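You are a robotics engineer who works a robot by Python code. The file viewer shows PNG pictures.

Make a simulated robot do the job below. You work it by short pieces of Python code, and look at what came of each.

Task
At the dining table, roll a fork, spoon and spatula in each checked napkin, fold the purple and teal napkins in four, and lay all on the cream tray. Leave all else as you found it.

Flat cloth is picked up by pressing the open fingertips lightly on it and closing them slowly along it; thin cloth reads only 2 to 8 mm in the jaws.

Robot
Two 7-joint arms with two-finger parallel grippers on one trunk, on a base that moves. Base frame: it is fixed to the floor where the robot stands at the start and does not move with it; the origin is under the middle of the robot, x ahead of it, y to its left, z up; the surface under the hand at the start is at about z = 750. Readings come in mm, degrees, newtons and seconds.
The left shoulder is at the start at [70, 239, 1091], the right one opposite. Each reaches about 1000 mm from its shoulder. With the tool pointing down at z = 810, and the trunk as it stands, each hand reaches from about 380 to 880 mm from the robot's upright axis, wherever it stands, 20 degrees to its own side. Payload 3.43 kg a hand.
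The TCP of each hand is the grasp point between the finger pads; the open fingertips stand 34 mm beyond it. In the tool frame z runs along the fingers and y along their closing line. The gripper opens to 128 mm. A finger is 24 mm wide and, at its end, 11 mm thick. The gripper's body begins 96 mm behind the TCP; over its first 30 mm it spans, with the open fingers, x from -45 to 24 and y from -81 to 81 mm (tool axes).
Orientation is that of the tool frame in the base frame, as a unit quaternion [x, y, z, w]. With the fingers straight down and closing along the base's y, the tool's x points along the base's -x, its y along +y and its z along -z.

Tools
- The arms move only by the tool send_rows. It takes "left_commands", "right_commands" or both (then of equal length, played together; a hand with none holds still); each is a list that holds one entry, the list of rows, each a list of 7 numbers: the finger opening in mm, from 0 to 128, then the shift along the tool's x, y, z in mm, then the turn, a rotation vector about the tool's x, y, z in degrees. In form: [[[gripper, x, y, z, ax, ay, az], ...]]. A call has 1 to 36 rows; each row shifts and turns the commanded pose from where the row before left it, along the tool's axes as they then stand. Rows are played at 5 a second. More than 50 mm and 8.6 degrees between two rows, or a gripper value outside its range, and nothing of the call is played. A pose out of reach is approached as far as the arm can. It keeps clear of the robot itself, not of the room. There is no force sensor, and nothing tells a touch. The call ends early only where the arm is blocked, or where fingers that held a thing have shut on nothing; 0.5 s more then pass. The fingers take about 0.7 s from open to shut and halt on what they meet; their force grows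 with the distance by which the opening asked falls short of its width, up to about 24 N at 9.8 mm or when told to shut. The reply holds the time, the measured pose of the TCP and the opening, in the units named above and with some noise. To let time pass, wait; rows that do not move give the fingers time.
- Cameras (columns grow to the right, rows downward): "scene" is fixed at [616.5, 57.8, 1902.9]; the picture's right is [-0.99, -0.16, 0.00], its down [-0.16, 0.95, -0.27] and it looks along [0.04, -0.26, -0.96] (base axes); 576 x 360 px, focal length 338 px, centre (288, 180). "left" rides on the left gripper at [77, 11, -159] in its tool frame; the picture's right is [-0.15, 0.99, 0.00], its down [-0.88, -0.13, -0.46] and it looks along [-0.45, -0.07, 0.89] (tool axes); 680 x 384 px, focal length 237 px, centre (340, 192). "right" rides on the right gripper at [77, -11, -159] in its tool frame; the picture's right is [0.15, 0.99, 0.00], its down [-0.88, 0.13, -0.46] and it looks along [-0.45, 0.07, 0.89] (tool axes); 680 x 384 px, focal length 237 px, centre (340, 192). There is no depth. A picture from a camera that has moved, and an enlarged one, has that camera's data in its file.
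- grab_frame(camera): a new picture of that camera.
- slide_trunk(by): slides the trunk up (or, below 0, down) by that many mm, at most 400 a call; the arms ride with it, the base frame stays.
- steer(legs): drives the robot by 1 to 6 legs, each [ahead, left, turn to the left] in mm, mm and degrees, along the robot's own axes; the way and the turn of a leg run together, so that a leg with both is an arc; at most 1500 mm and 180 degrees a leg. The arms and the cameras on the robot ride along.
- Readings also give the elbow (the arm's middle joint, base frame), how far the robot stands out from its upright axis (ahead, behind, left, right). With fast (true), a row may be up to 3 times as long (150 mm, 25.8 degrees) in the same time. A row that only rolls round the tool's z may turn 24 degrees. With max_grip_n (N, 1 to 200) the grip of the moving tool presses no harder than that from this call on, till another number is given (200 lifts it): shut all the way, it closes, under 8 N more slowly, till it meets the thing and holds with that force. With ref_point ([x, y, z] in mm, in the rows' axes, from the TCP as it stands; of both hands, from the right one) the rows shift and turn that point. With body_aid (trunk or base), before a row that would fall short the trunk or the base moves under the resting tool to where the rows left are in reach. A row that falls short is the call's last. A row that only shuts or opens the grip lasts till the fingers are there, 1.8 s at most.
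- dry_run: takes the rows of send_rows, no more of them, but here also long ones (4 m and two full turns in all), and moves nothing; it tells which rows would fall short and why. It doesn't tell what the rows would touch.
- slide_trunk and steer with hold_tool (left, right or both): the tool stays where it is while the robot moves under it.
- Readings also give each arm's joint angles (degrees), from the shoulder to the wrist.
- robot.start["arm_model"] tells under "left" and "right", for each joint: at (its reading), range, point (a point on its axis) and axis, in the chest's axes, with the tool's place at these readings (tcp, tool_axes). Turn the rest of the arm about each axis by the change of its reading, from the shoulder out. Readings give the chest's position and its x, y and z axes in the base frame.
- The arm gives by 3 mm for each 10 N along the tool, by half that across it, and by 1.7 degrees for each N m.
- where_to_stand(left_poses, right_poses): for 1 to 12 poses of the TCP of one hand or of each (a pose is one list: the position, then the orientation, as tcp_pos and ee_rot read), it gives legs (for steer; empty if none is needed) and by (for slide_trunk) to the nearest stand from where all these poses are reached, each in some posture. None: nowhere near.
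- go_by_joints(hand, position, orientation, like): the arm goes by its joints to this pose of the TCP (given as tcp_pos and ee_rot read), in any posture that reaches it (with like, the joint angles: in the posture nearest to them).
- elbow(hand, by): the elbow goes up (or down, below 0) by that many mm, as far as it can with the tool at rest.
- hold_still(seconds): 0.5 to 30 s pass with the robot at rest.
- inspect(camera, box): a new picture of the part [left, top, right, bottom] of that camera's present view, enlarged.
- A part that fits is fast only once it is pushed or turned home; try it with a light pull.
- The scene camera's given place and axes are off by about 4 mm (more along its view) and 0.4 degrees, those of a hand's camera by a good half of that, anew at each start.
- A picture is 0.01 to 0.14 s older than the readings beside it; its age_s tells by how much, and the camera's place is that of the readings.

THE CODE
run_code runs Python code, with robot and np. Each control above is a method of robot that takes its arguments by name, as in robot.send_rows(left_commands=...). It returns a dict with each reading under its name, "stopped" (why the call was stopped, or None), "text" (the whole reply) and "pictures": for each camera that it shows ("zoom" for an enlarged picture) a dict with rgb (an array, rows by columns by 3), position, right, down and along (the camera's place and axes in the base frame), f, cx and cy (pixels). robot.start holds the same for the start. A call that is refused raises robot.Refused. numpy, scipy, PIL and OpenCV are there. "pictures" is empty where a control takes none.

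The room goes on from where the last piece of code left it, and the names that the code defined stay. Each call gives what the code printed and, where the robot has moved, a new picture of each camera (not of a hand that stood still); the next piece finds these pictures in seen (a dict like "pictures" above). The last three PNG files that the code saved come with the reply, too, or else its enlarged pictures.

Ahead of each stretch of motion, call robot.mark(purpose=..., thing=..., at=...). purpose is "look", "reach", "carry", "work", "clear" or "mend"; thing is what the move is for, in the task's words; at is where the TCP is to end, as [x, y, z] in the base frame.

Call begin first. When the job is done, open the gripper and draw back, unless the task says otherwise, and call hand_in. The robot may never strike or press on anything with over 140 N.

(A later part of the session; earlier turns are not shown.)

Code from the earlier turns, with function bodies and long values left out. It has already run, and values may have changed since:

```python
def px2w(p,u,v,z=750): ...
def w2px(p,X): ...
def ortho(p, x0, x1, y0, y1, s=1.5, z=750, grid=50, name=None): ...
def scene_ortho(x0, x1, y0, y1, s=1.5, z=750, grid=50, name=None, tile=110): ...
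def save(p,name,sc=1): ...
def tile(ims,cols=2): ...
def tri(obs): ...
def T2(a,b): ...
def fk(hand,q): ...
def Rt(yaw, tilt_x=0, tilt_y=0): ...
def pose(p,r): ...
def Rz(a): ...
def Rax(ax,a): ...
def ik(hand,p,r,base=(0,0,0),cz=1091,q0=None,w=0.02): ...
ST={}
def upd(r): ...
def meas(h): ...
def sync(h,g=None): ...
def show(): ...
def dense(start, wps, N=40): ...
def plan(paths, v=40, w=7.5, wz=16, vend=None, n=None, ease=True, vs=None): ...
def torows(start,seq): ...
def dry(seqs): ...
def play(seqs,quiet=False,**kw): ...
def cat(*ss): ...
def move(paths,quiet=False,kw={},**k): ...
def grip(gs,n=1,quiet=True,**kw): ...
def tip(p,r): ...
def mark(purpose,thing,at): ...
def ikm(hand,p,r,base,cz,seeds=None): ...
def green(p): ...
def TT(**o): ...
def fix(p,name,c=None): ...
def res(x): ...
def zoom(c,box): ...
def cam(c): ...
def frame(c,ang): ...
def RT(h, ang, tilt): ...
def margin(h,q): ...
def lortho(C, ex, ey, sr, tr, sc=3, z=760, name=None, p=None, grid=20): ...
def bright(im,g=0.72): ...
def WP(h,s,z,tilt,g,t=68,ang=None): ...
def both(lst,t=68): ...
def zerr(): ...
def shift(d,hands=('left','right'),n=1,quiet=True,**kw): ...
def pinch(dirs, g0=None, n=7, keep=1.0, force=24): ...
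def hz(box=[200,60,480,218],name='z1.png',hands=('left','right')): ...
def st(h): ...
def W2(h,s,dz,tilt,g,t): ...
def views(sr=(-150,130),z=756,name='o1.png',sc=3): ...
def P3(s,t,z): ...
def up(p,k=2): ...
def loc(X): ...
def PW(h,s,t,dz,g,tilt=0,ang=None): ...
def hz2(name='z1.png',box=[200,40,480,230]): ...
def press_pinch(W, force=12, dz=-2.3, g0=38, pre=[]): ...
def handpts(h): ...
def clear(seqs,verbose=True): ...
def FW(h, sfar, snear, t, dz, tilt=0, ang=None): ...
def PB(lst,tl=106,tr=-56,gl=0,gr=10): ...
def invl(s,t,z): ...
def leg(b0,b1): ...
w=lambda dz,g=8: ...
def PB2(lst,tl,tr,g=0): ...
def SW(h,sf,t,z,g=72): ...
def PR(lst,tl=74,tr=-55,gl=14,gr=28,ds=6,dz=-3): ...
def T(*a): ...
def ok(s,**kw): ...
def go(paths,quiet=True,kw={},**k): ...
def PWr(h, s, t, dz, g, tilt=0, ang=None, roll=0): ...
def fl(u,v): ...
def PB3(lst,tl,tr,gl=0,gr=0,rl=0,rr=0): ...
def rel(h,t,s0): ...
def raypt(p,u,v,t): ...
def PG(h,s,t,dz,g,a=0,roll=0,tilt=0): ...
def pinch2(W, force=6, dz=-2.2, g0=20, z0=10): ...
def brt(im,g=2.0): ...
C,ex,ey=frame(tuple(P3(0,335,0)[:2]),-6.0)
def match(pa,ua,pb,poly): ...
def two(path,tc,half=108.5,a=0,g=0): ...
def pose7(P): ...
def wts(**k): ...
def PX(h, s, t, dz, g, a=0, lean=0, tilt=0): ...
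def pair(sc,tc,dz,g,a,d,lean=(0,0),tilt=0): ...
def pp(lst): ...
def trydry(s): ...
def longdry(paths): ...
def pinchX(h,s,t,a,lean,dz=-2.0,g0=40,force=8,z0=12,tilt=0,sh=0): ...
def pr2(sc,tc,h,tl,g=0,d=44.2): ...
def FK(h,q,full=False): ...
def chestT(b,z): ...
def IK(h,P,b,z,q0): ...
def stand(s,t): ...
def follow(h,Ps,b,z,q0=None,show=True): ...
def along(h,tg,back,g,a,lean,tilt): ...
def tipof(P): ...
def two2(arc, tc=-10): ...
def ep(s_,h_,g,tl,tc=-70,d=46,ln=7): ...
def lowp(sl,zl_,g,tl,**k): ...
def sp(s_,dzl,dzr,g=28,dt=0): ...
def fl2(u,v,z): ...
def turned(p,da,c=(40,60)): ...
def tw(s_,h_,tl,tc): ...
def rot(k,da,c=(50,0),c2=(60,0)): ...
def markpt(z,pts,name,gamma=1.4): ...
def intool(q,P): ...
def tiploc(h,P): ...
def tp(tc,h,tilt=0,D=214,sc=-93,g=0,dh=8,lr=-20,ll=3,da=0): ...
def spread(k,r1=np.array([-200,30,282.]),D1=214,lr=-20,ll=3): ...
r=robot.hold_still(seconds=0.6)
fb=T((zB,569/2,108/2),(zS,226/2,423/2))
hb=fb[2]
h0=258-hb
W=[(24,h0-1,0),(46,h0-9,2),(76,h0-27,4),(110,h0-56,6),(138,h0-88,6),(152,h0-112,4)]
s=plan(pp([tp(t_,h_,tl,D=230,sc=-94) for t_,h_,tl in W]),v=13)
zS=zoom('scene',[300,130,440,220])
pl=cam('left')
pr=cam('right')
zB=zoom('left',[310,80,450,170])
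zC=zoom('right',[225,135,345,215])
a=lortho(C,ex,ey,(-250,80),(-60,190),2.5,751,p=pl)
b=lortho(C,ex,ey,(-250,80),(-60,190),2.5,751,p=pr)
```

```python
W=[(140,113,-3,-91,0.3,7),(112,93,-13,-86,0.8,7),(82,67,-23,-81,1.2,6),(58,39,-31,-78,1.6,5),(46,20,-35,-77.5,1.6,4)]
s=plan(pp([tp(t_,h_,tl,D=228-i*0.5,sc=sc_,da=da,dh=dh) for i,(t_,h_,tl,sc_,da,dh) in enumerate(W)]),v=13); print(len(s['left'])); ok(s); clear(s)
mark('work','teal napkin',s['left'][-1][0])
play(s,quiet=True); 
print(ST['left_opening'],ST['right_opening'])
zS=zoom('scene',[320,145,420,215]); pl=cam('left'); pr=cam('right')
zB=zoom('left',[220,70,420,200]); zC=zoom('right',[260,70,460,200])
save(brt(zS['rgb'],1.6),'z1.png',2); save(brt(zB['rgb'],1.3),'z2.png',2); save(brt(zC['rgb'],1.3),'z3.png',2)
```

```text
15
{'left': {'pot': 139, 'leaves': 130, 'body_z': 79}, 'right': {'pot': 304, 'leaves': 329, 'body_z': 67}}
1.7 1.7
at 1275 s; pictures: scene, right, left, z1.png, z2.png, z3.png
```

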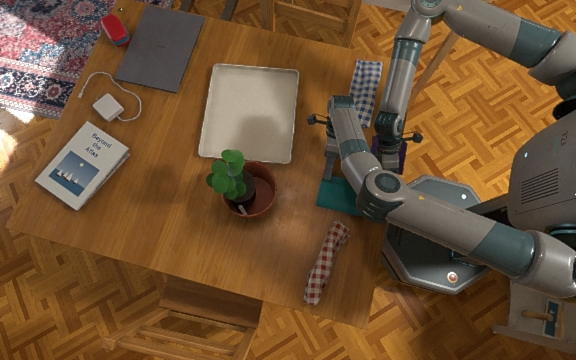

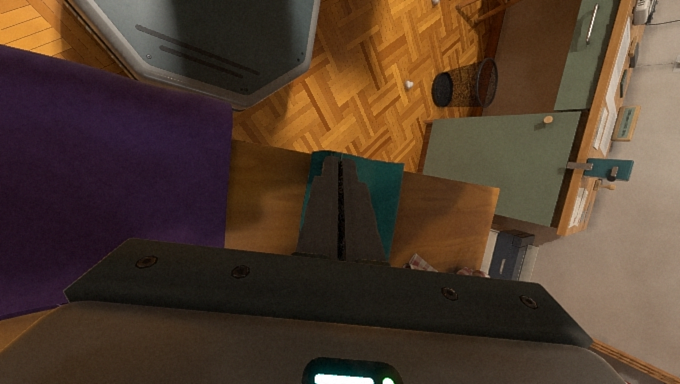

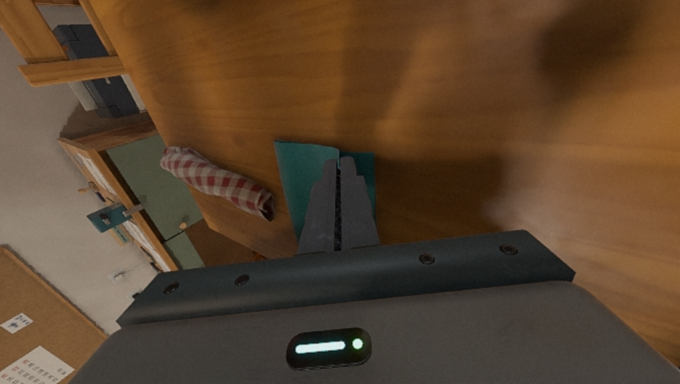

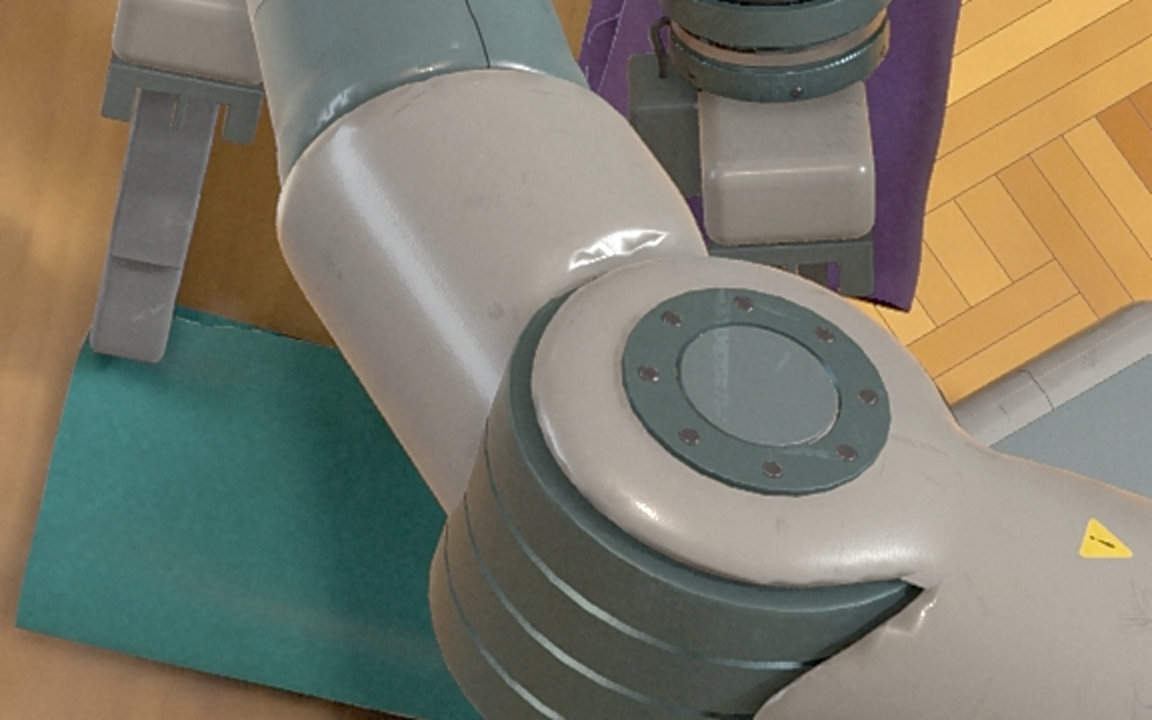

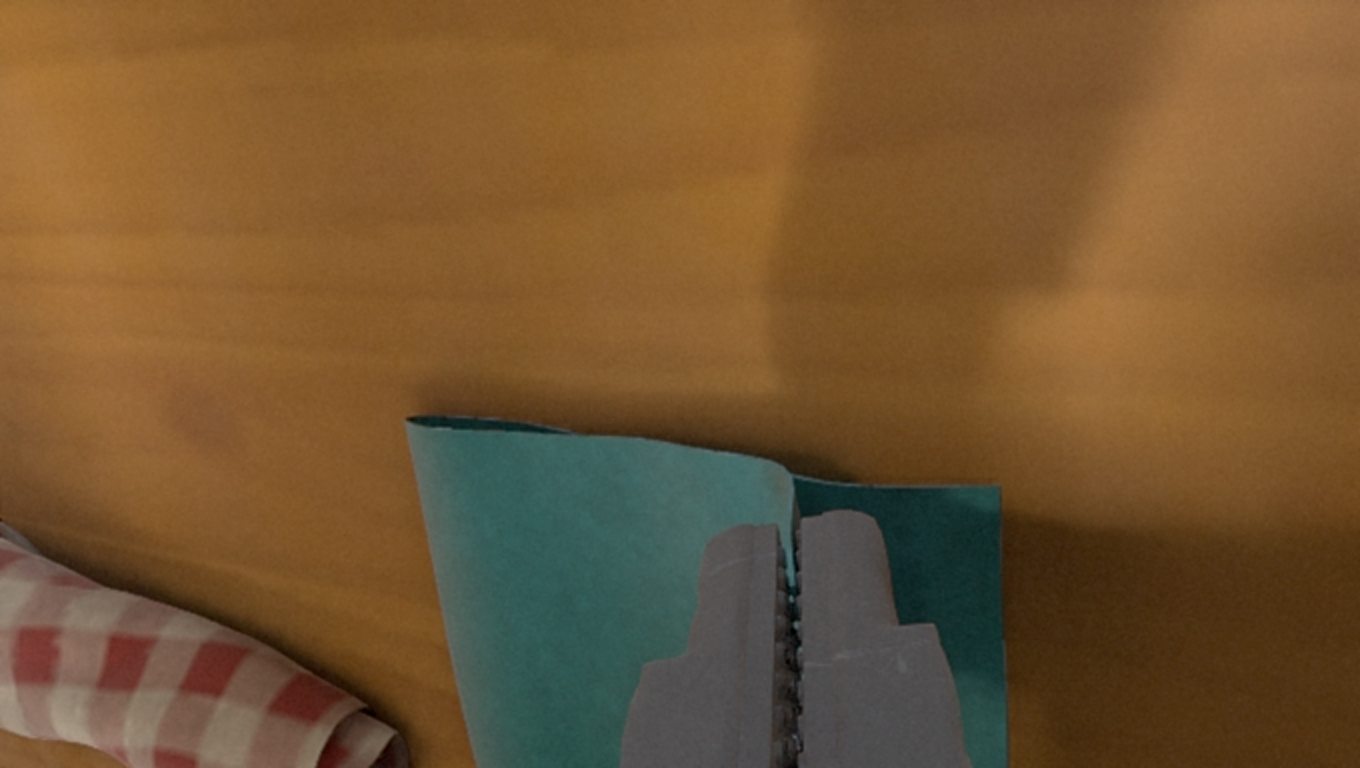

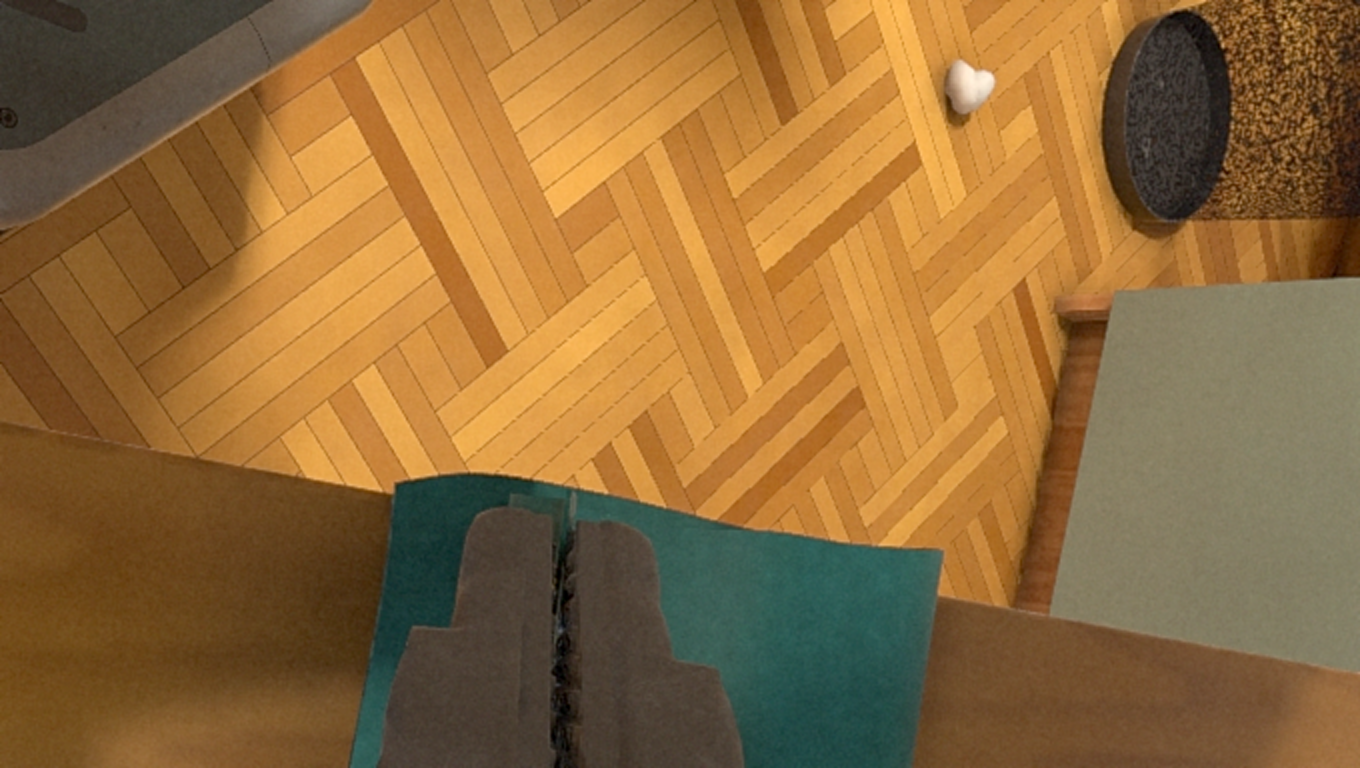

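```python
print(loc(px2w(zB,405/2,420/2,754)),loc(px2w(zB,1000/2,486/2,751)),loc(px2w(zC,942/2,550/2,754)),loc(px2w(zC,395/2,483/2,751)))
T((zB,405/2,420/2),(zS,16/2,628/2))
for z in (755,765,775): print(z,[loc(px2w(zS,u/2,v/2,z)) for u,v in [(180,318),(240,326),(300,336)]])
print(loc(px2w(zS,178/2,308/2,751)),loc(px2w(zS,300/2,335/2,751)))
zS=zoom('scene',[322,168,352,190]); save(brt(zS['rgb'],1.6),'z1.png',2)
zC=zoom('right',[300,135,380,180]); save(brt(zC['rgb'],1.7),'z3.png',2)
```

```text
[ 49.1 150.1   4. ] [48.8 24.1  1. ] [-210.4  150.8    4. ] [-202.3   25.     1. ]
[ 47.1 152.8   1.9] [1. 1.]
755 [array([17.9, 32.7,  5. ]), array([-2.7, 30.1,  5. ]), array([-23.5,  28.1,   5. ])]
765 [array([18.4, 35.9, 15. ]), array([-2. , 33.3, 15. ]), array([-22.6,  31.4,  15. ])]
775 [array([18.9, 39.1, 25. ]), array([-1.3, 36.5, 25. ]), array([-21.7,  34.6,  25. ])]
[19.2 28.1  1. ] [-23.8  26.5   1. ]
at 1275 s; pictures: z1.png, z3.png
```

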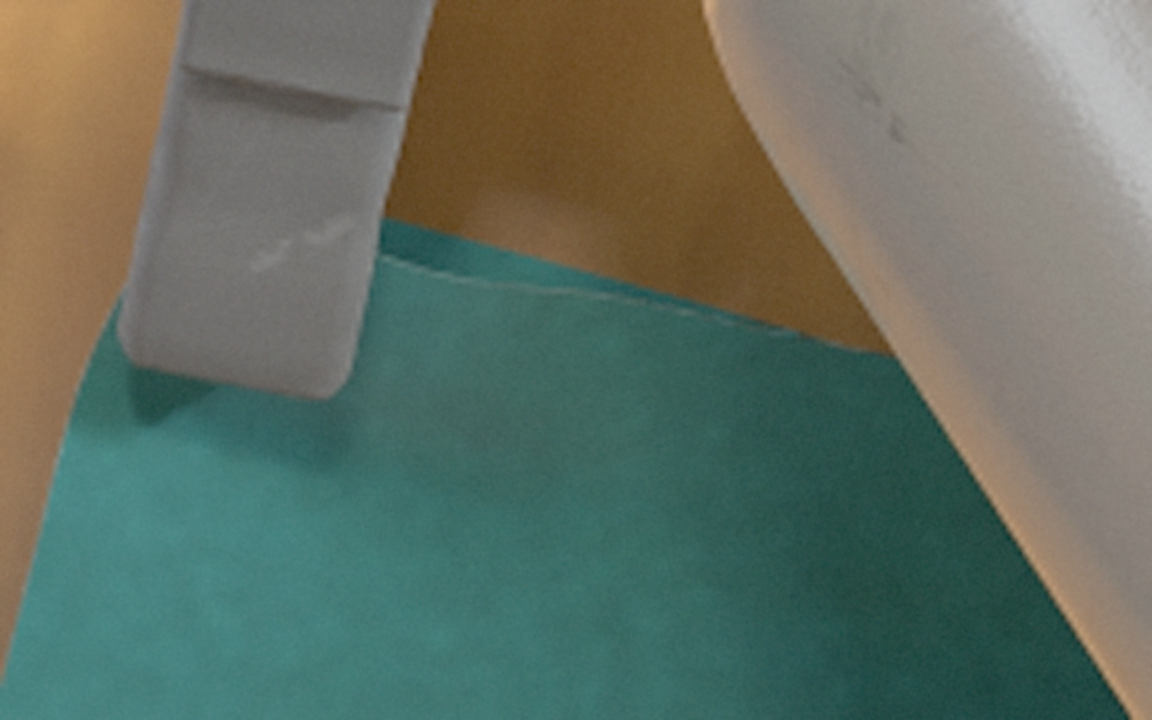

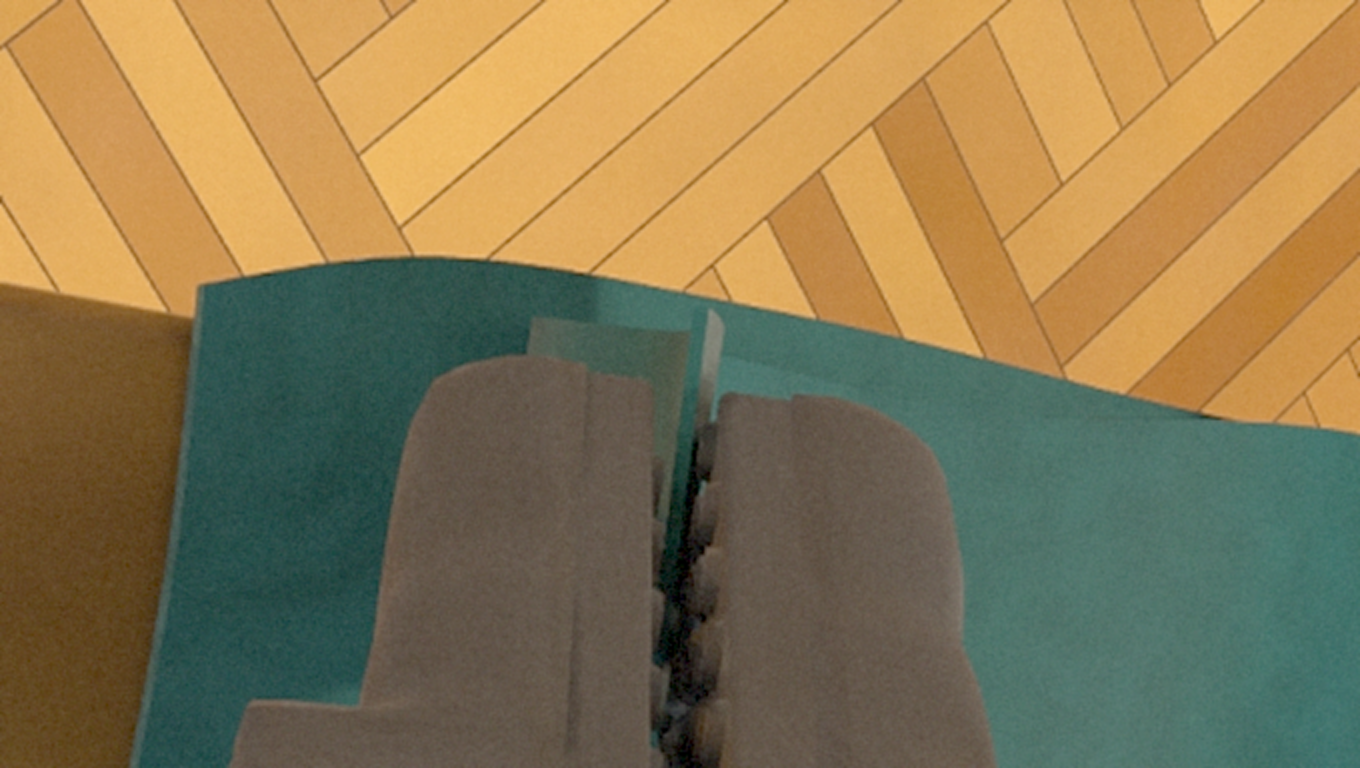

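```python
kw_=dict(D=226,sc=-77.5,da=1.6,dh=4)
q1=tp(45,18,-35,g=18,**kw_); q2=tp(27,40,-33,g=24,**kw_); q3=tp(25,70,-22,g=26,**kw_)
s=cat(plan(pp([q1]),n=3),plan(pp([q2,q3]),vs=[12,22])); ok(s)
mark('clear','teal napkin',s['left'][-1][0])
play(s,quiet=True)
print(ST['left_opening'],ST['right_opening'])
pl=cam('left'); pr=cam('right')
zB=zoom('left',[220,70,420,200]); zC=zoom('right',[260,70,460,200]); zS=zoom('scene',[305,160,405,230])
save(brt(zS['rgb'],1.6),'z1.png',2); save(brt(zB['rgb'],1.3),'z2.png',2); save(brt(zC['rgb'],1.3),'z3.png',2)
```

```text
25.4 24.8
at 1278 s; pictures: scene, right, left, z1.png, z2.png, z3.png
```

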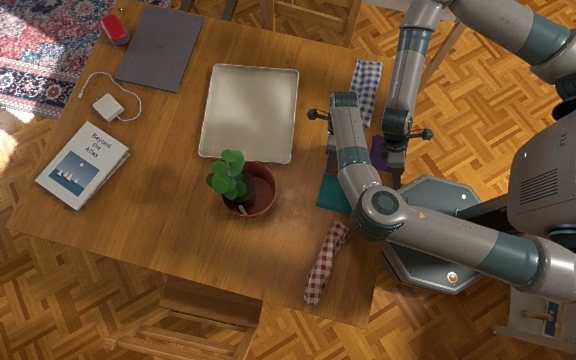

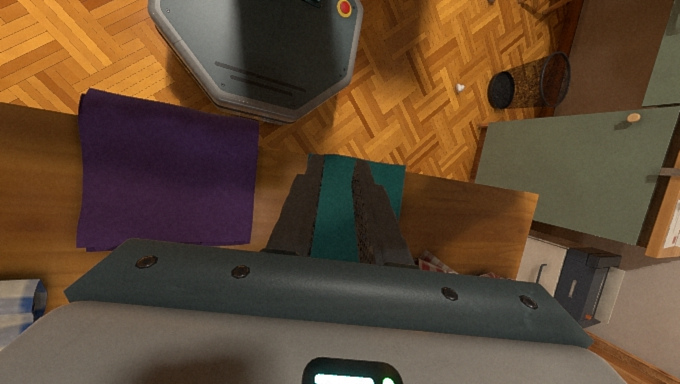

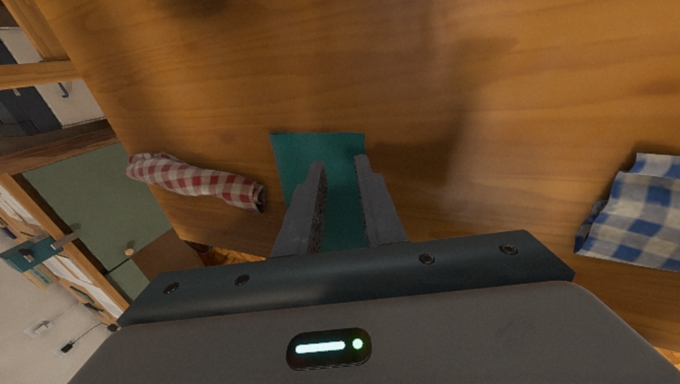

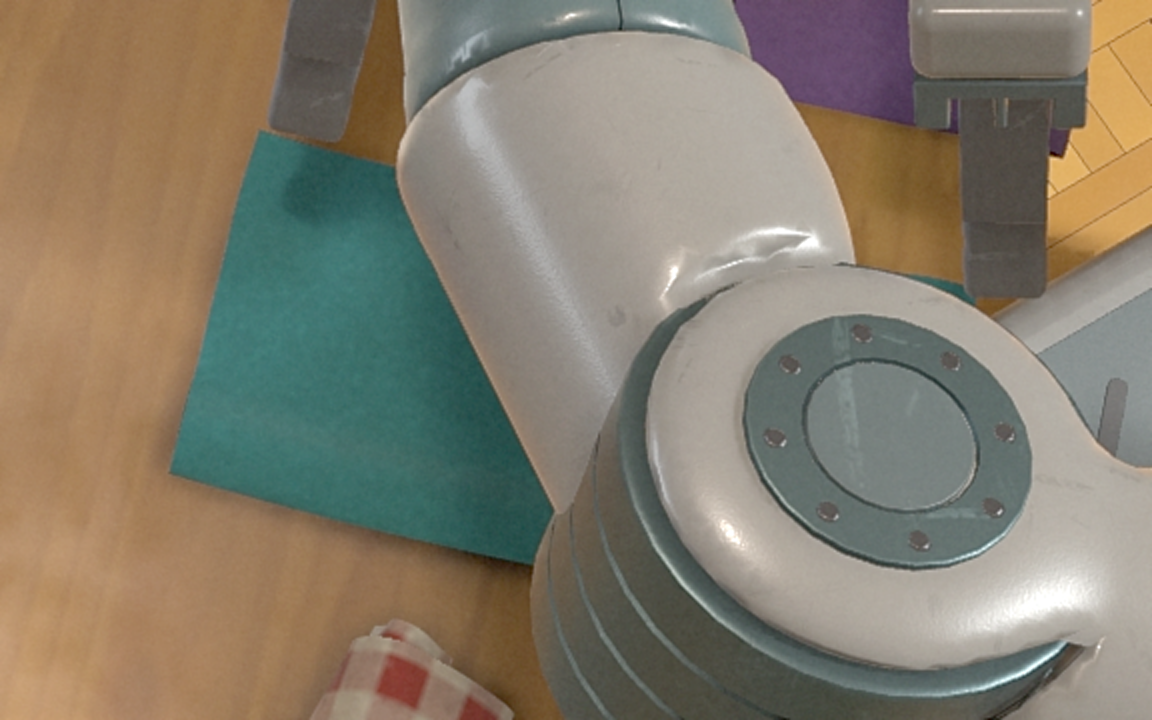

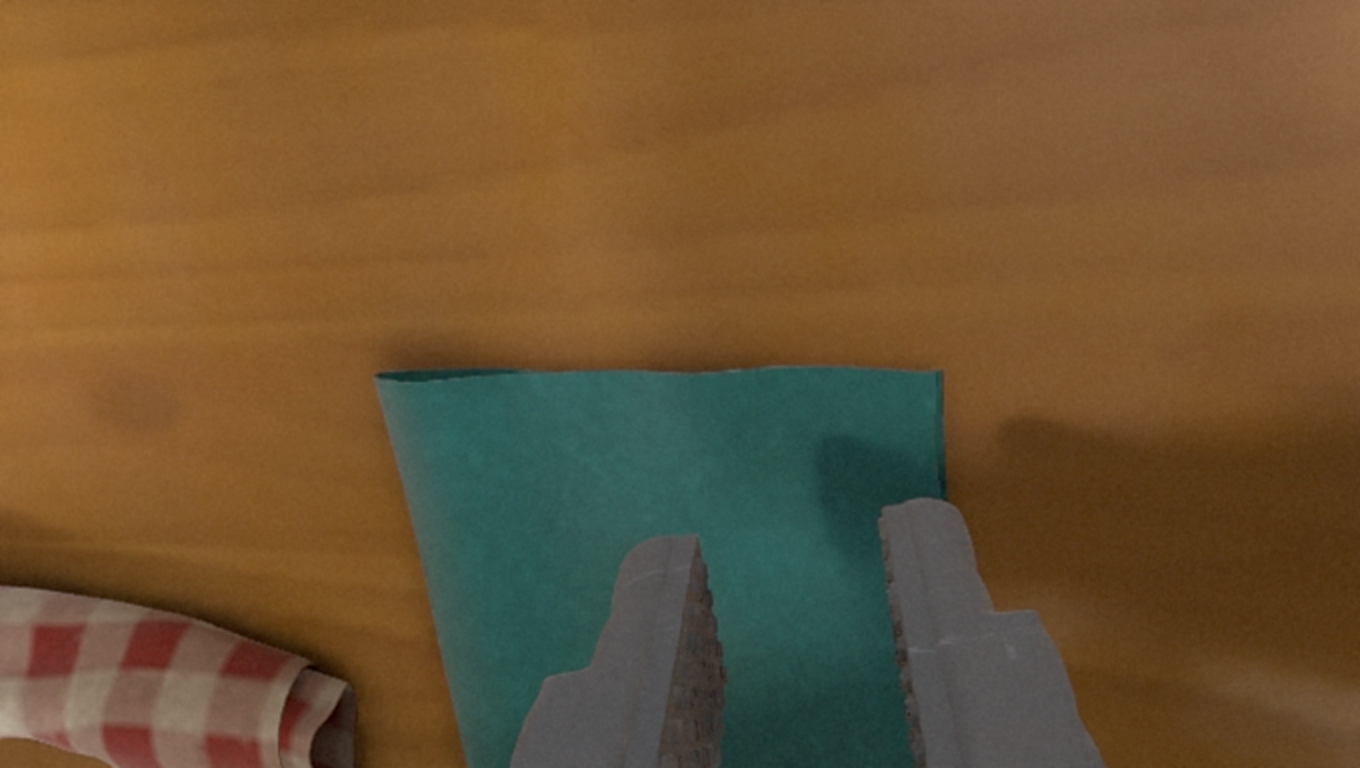

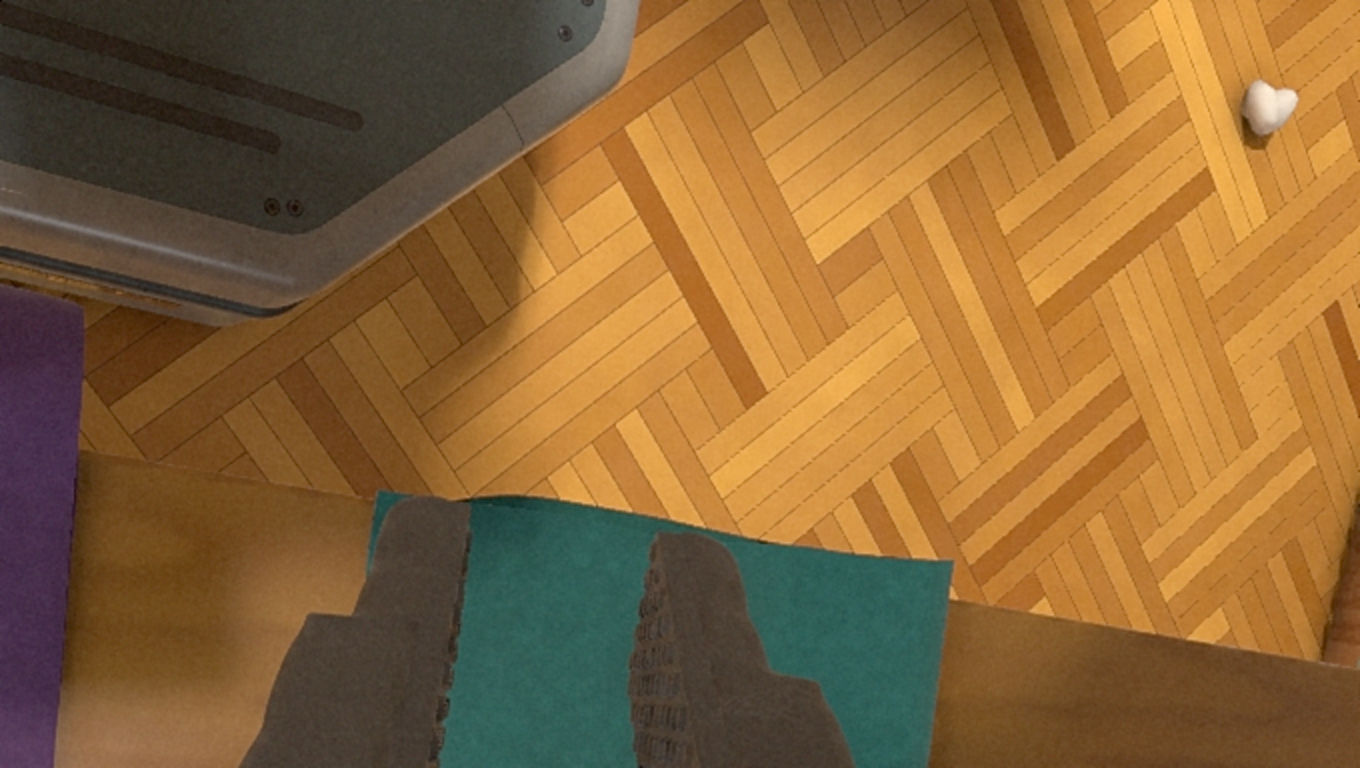

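```python
TC=88.5
way=[pair(-92,40,(82,84),28,-66,105,(4,-9),-12),pair(-112,58,(80,80),28,-44,88,(6,1),-5),pair(-135,76,(62,62),28,-20,64,(7,6),0),pair(-152,TC,(25,25),28,0,47,(7,7),0),pair(-153,TC,(8,8),28,0,47,(7,7),0)]
s=plan(pp(way),vs=[30,30,30,22,10]); print(len(s['left'])); ok(s); clear(s)
mark('reach','teal napkin',s['left'][-1][0])
play(s,quiet=True); print(zerr())
pl=cam('left'); pr=cam('right')
a=lortho(C,ex,ey,(-250,80),(-10,190),2.5,753,p=pl); b=lortho(C,ex,ey,(-250,80),(-10,190),2.5,753,p=pr)
save(tile([a,b]),'o1.png'); hz2('z1.png',[180,40,500,230])
```

```text
16
{'left': {'pot': 141, 'leaves': 133, 'body_z': 135}, 'right': {'pot': 267, 'leaves': 341, 'body_z': 132}}
{'left': (np.float64(757.6), np.float64(-1.6)), 'right': (np.float64(754.7), np.float64(-1.2))}
at 1283 s; pictures: scene, right, left, o1.png, z1.png
```

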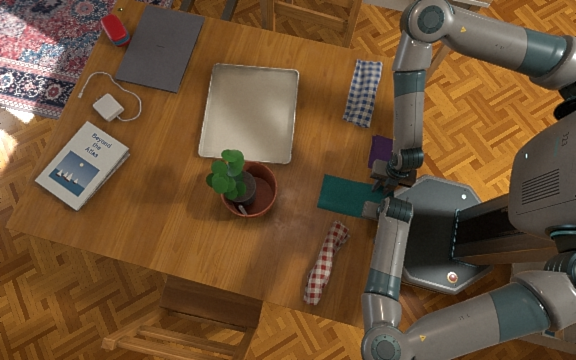

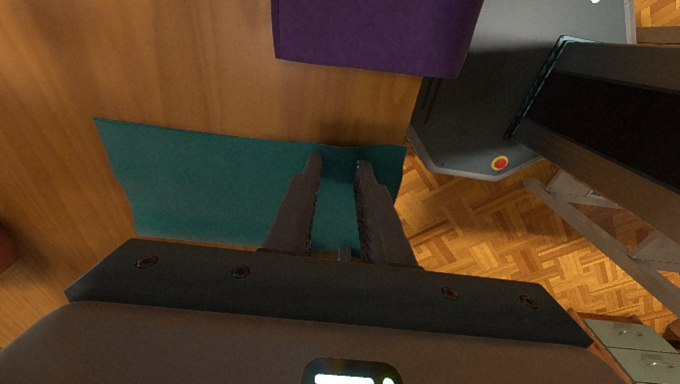

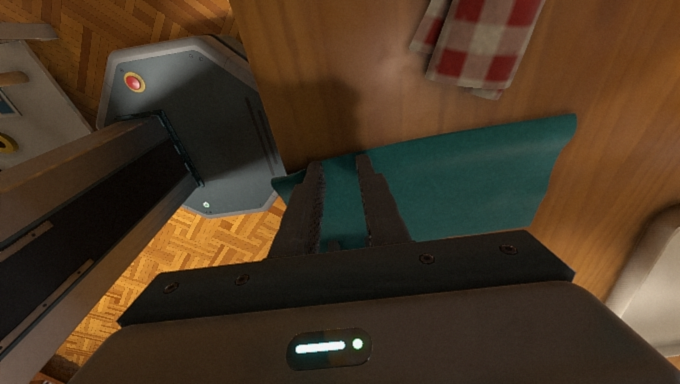

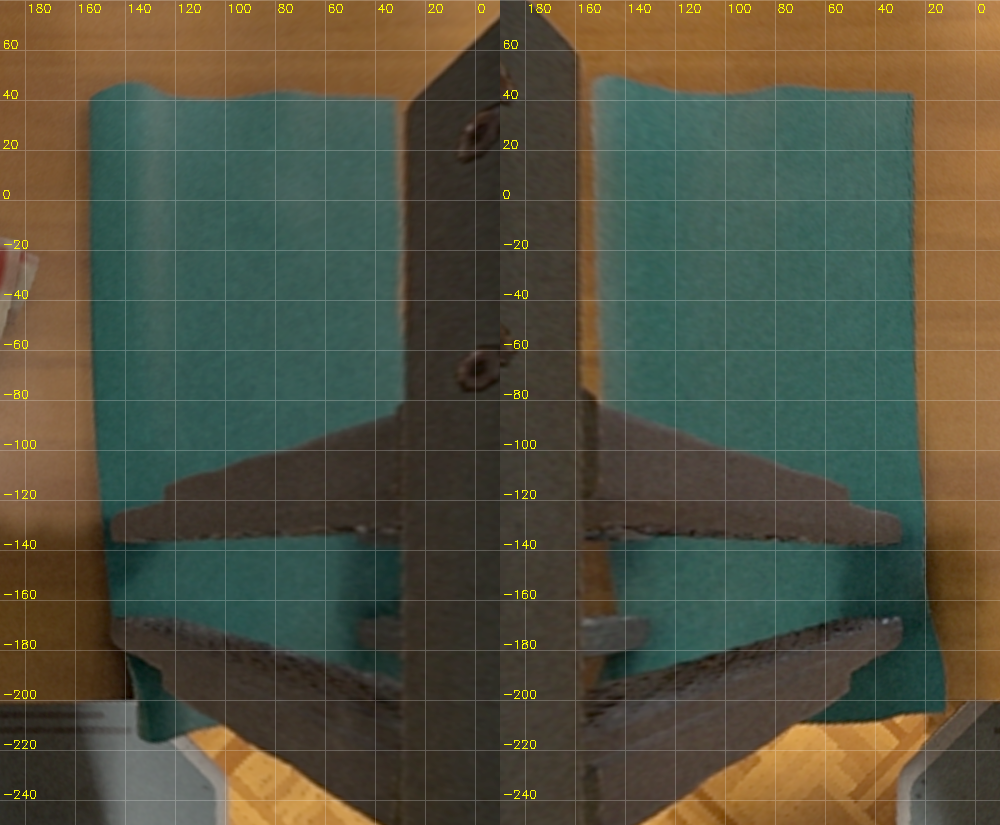

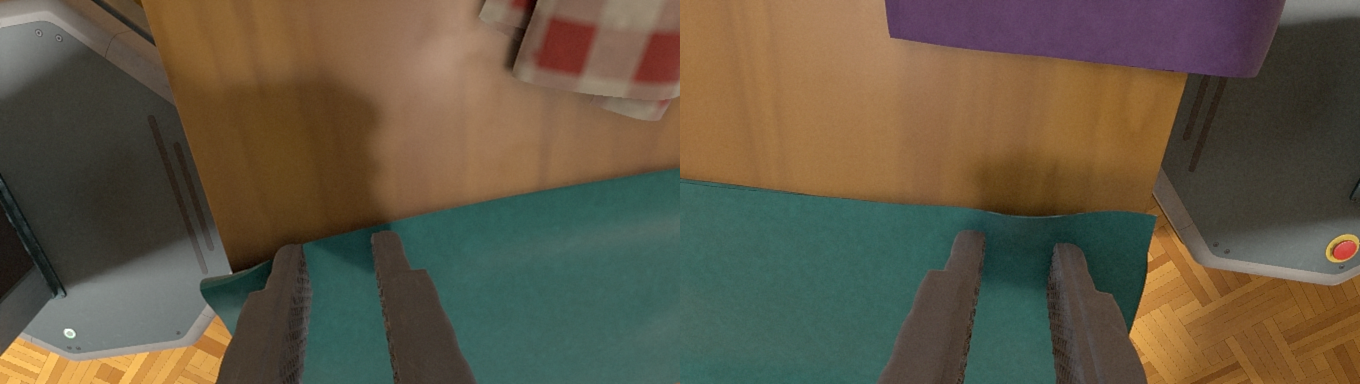

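```python
zB=zoom('left',[250,140,380,215]); zC=zoom('right',[290,125,420,200]); zS=zoom('scene',[310,165,400,225])
save(brt(zS['rgb'],1.6),'z1.png',2); save(brt(zB['rgb'],1.7),'z2.png',2); save(brt(zC['rgb'],1.7),'z3.png',2)
```

```text
at 1283 s; pictures: z1.png, z2.png, z3.png
```

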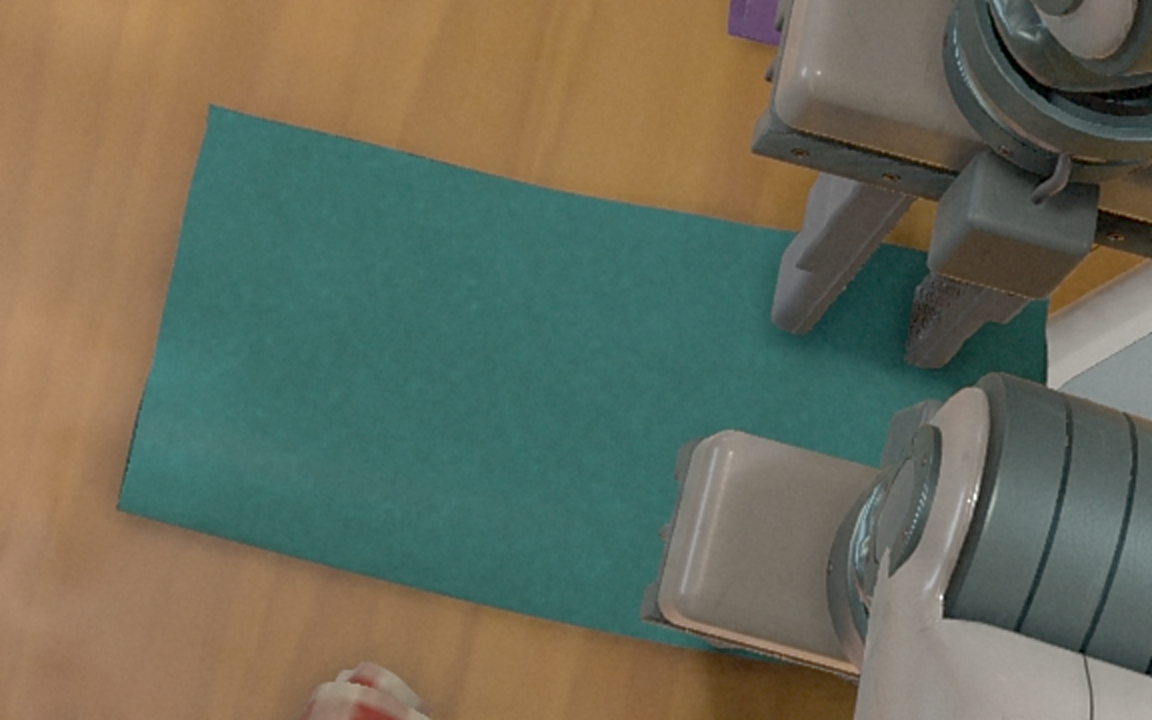

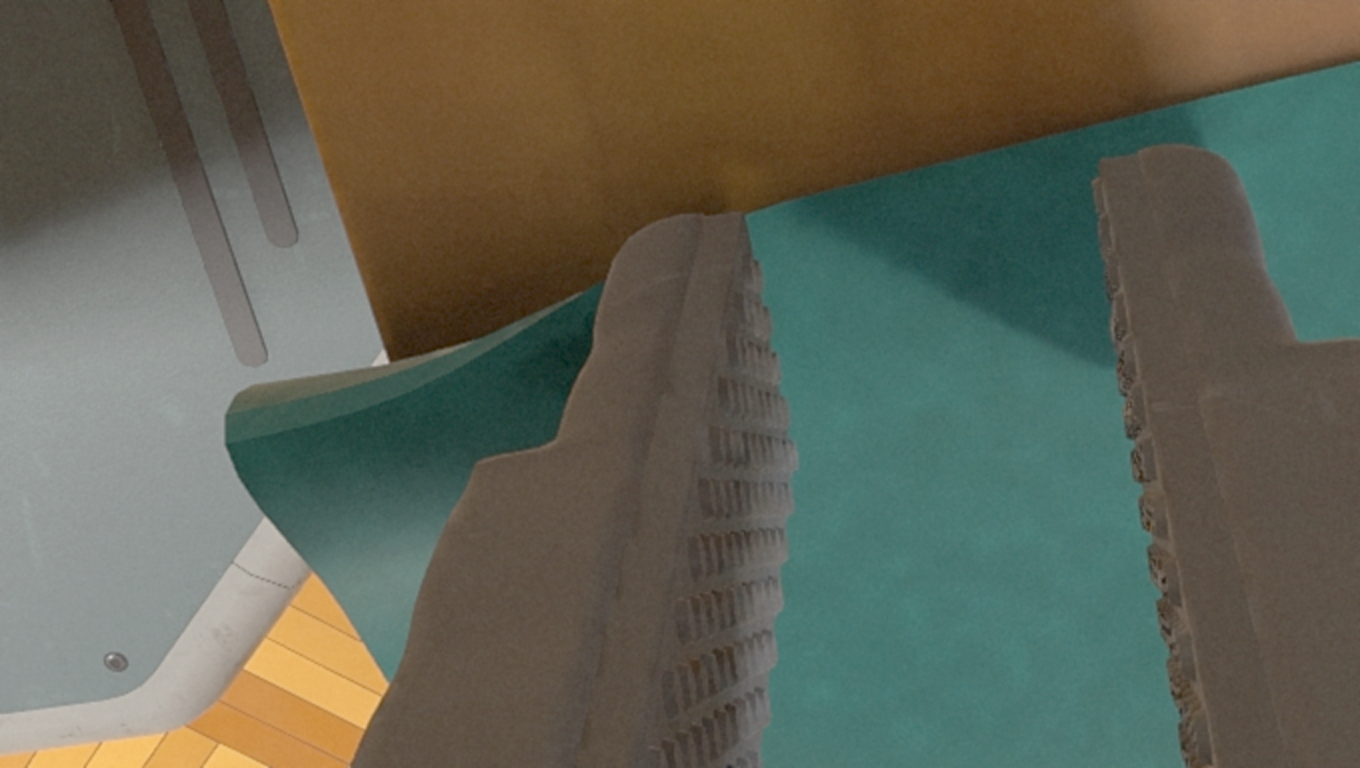

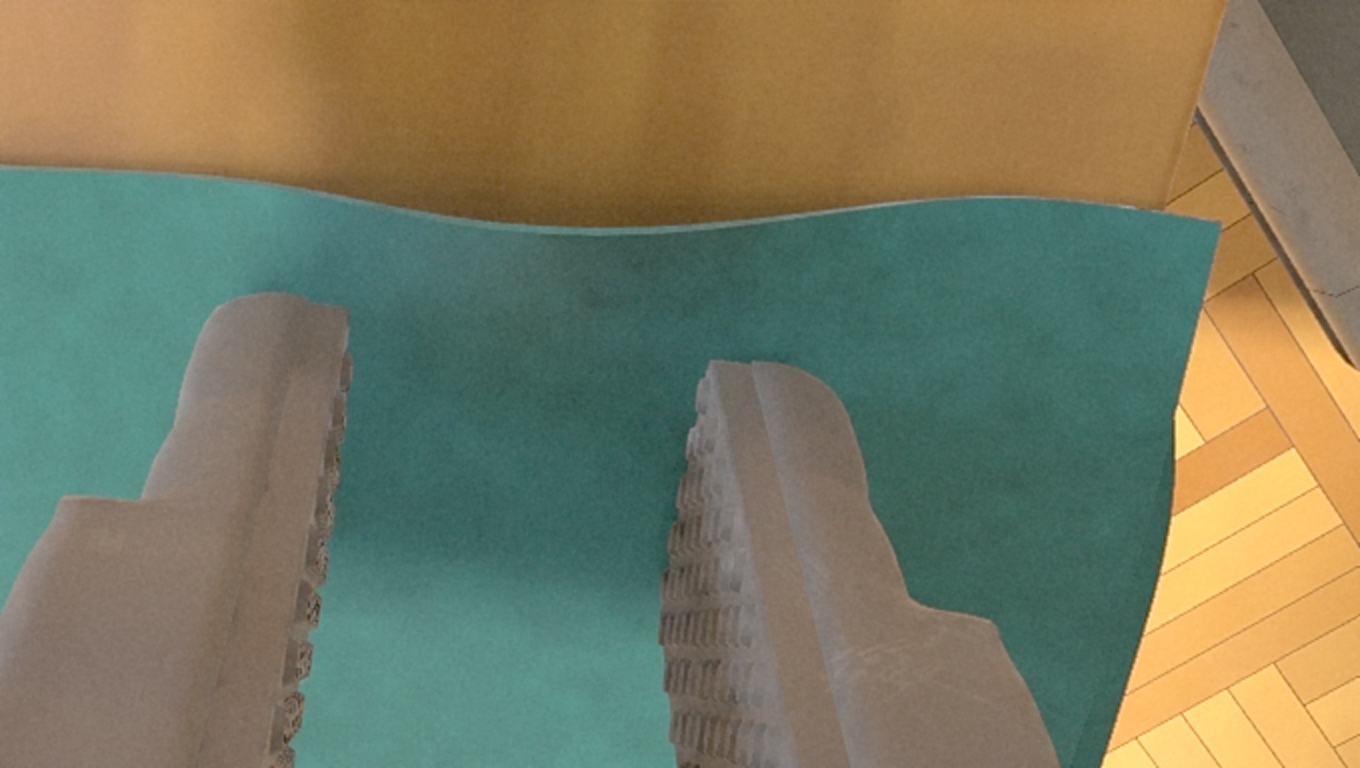

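```python
way=[pair(-153,TC,(7,1.5),28,0,47,(7,7),0),pair(-153,TC,(0.8,0.8),28,0,47,(7,7),0)]
s=plan(pp(way),vs=[4,4]); ok(s)
mark('work','teal napkin',s['left'][-1][0])
play(s,quiet=True); print(zerr())
q=pair(-170,TC,(0.8,0.8),28,0,47,(7,7),0); q['right']=PX('right',-172,TC-47+3,0.8,28,0,7,0)
s=plan(pp([q]),v=4); ok(s); play(s,quiet=True); print(zerr())
pl=cam('left'); pr=cam('right')
a=lortho(C,ex,ey,(-250,80),(-10,190),2.5,753,p=pl); b=lortho(C,ex,ey,(-250,80),(-10,190),2.5,753,p=pr)
save(tile([a,b]),'o1.png'); hz2('z1.png',[180,40,500,230])
```

```text
{'left': (np.float64(752.3), np.float64(0.3)), 'right': (np.float64(751.1), np.float64(2.4))}
{'left': (np.float64(752.3), np.float64(0.3)), 'right': (np.float64(751.1), np.float64(2.4))}
at 1287 s; pictures: scene, right, left, o1.png, z1.png
```

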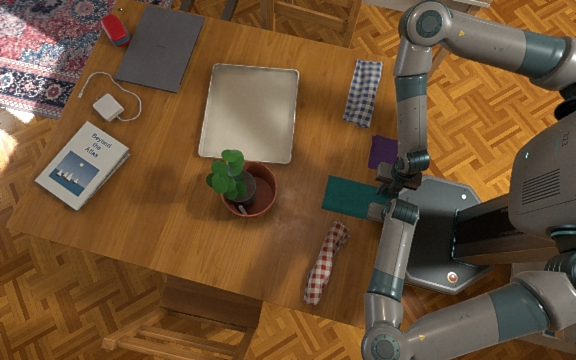

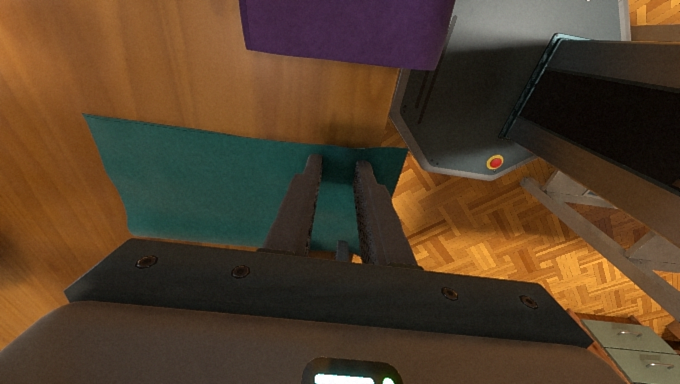

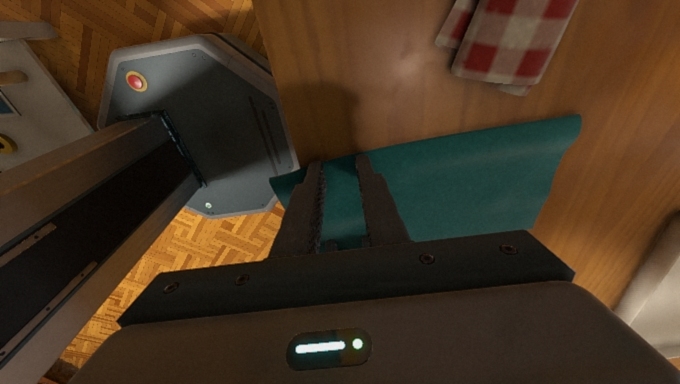

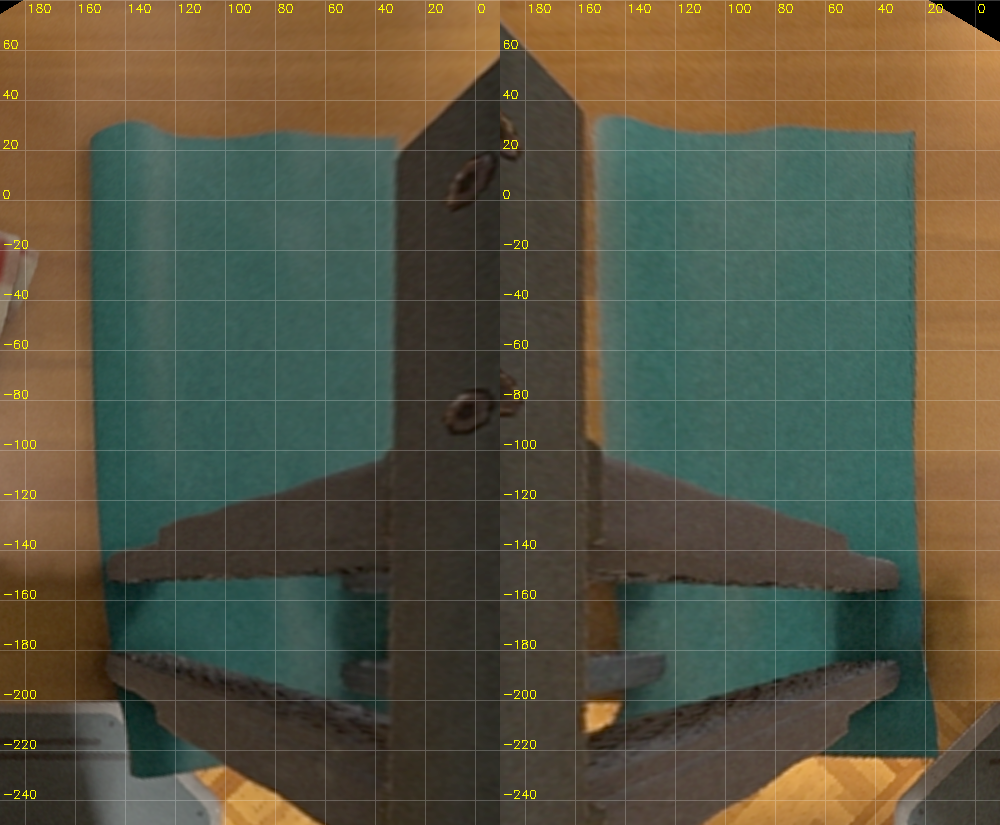

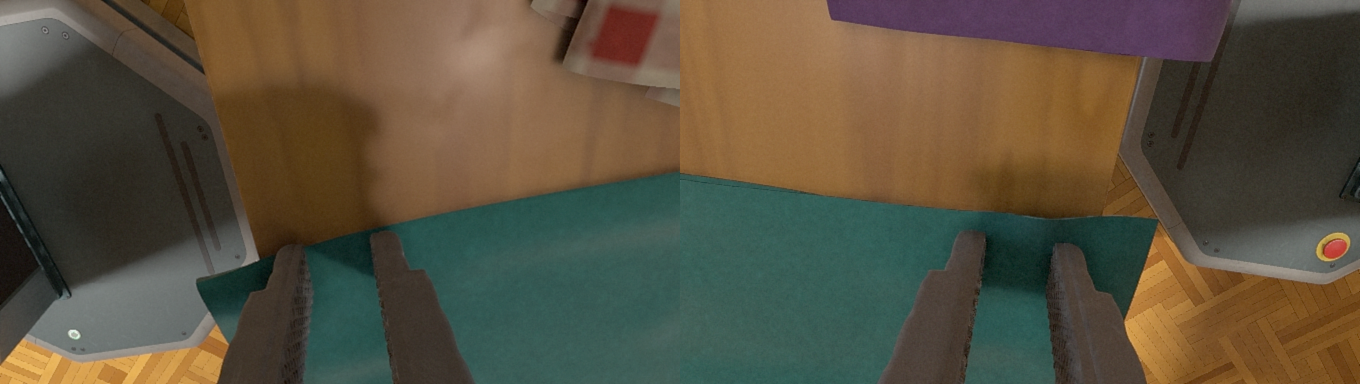

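```python
TC=85
s=plan(pp([pair(-171,87,(14,14),28,0,47,(7,7),0),ep(-192,52,44,12,tc=TC,d=54),ep(-215,85,56,25,tc=TC,d=62)]),vs=[10,25,25]); ok(s)
mark('reach','teal napkin',s['left'][-1][0])
play(s,quiet=True)
r=robot.slide_trunk(by=135,hold_tool='both'); upd(r); sync('left',56); sync('right',56); print(r['stopped'],ST['chest position'])
s=plan(pp([ep(-250,28,60,45,tc=TC),ep(-250,-6,60,53,tc=TC),lowp(-240,-34,68,52,tc=TC),lowp(-206.5,-34,68,51,tc=TC),lowp(-206.5,2,0,51,tc=TC)]),v=25); d=dry(s)
pl=cam('left'); pr=cam('right')
a=lortho(C,ex,ey,(-250,80),(-10,190),2.5,753,p=pl); b=lortho(C,ex,ey,(-250,80),(-10,190),2.5,753,p=pr)
save(tile([a,b]),'o1.png')
```

```text
left hand would fall short: row 5, 6, 7 (row 5: joint 4 at its end (1 is at the shoulder); short by 21.0 mm and 6.0 degrees; the last pose is in reach with the trunk moved by 150.0 mm; with body_aid the robot looks for a place from which the rows are in reach)
Traceback (most recent call last):
  File "code394", line 3, in <module>
    s=plan(pp([pair(-171,87,(14,14),28,0,47,(7,7),0),ep(-192,52,44,12,tc=TC,d=54),ep(-215,85,56,25,tc=TC,d=62)]),vs=[10,25,25]); ok(s)
                                                                                                                                 ~~^^^
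  File "code149", line 5, in ok
    if 'short' in t or 'every row is in reach' not in t: print(t); raise RuntimeError('not in reach')
                                                                   ^^^^^^^^^^^^^^^^^^^^^^^^^^^^^^^^^^
RuntimeError: not in reach
at 1287 s; pictures: scene
```

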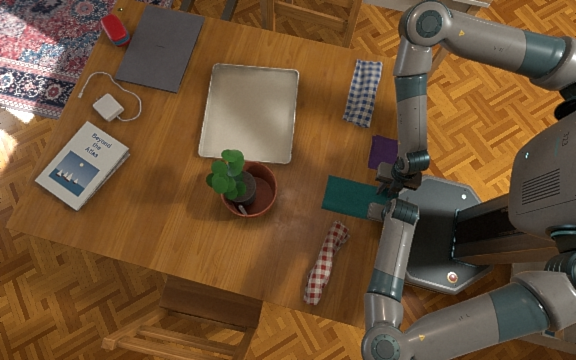

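```python
TC=85
s=plan(pp([pair(-171,87,(14,14),28,0,47,(7,7),0),ep(-180,40,36,4,tc=TC,d=50)]),vs=[10,22]); ok(s)
mark('reach','teal napkin',s['left'][-1][0])
play(s,quiet=True)
r=robot.slide_trunk(by=140,hold_tool='both'); upd(r); sync('left',36); sync('right',36); print(r['stopped'],ST['chest position'])
way=[ep(-212,50,52,22,tc=TC,d=56),ep(-248,26,60,44,tc=TC),ep(-250,-6,62,52,tc=TC),lowp(-238,-34,68,51,tc=TC),lowp(-206.5,-34,68,50,tc=TC),lowp(-206.5,2,0,50,tc=TC)]
s=plan(pp(way),v=25); d=dry(s)
pl=cam('left'); pr=cam('right')
a=lortho(C,ex,ey,(-250,80),(-10,190),2.5,753,p=pl); b=lortho(C,ex,ey,(-250,80),(-10,190),2.5,753,p=pr)
save(tile([a,b]),'o1.png')
```

```text
None [-76.5, -267.3, 1322.0]
DRY: every row is in reach
at 1291 s; pictures: scene, right, left, o1.png
```

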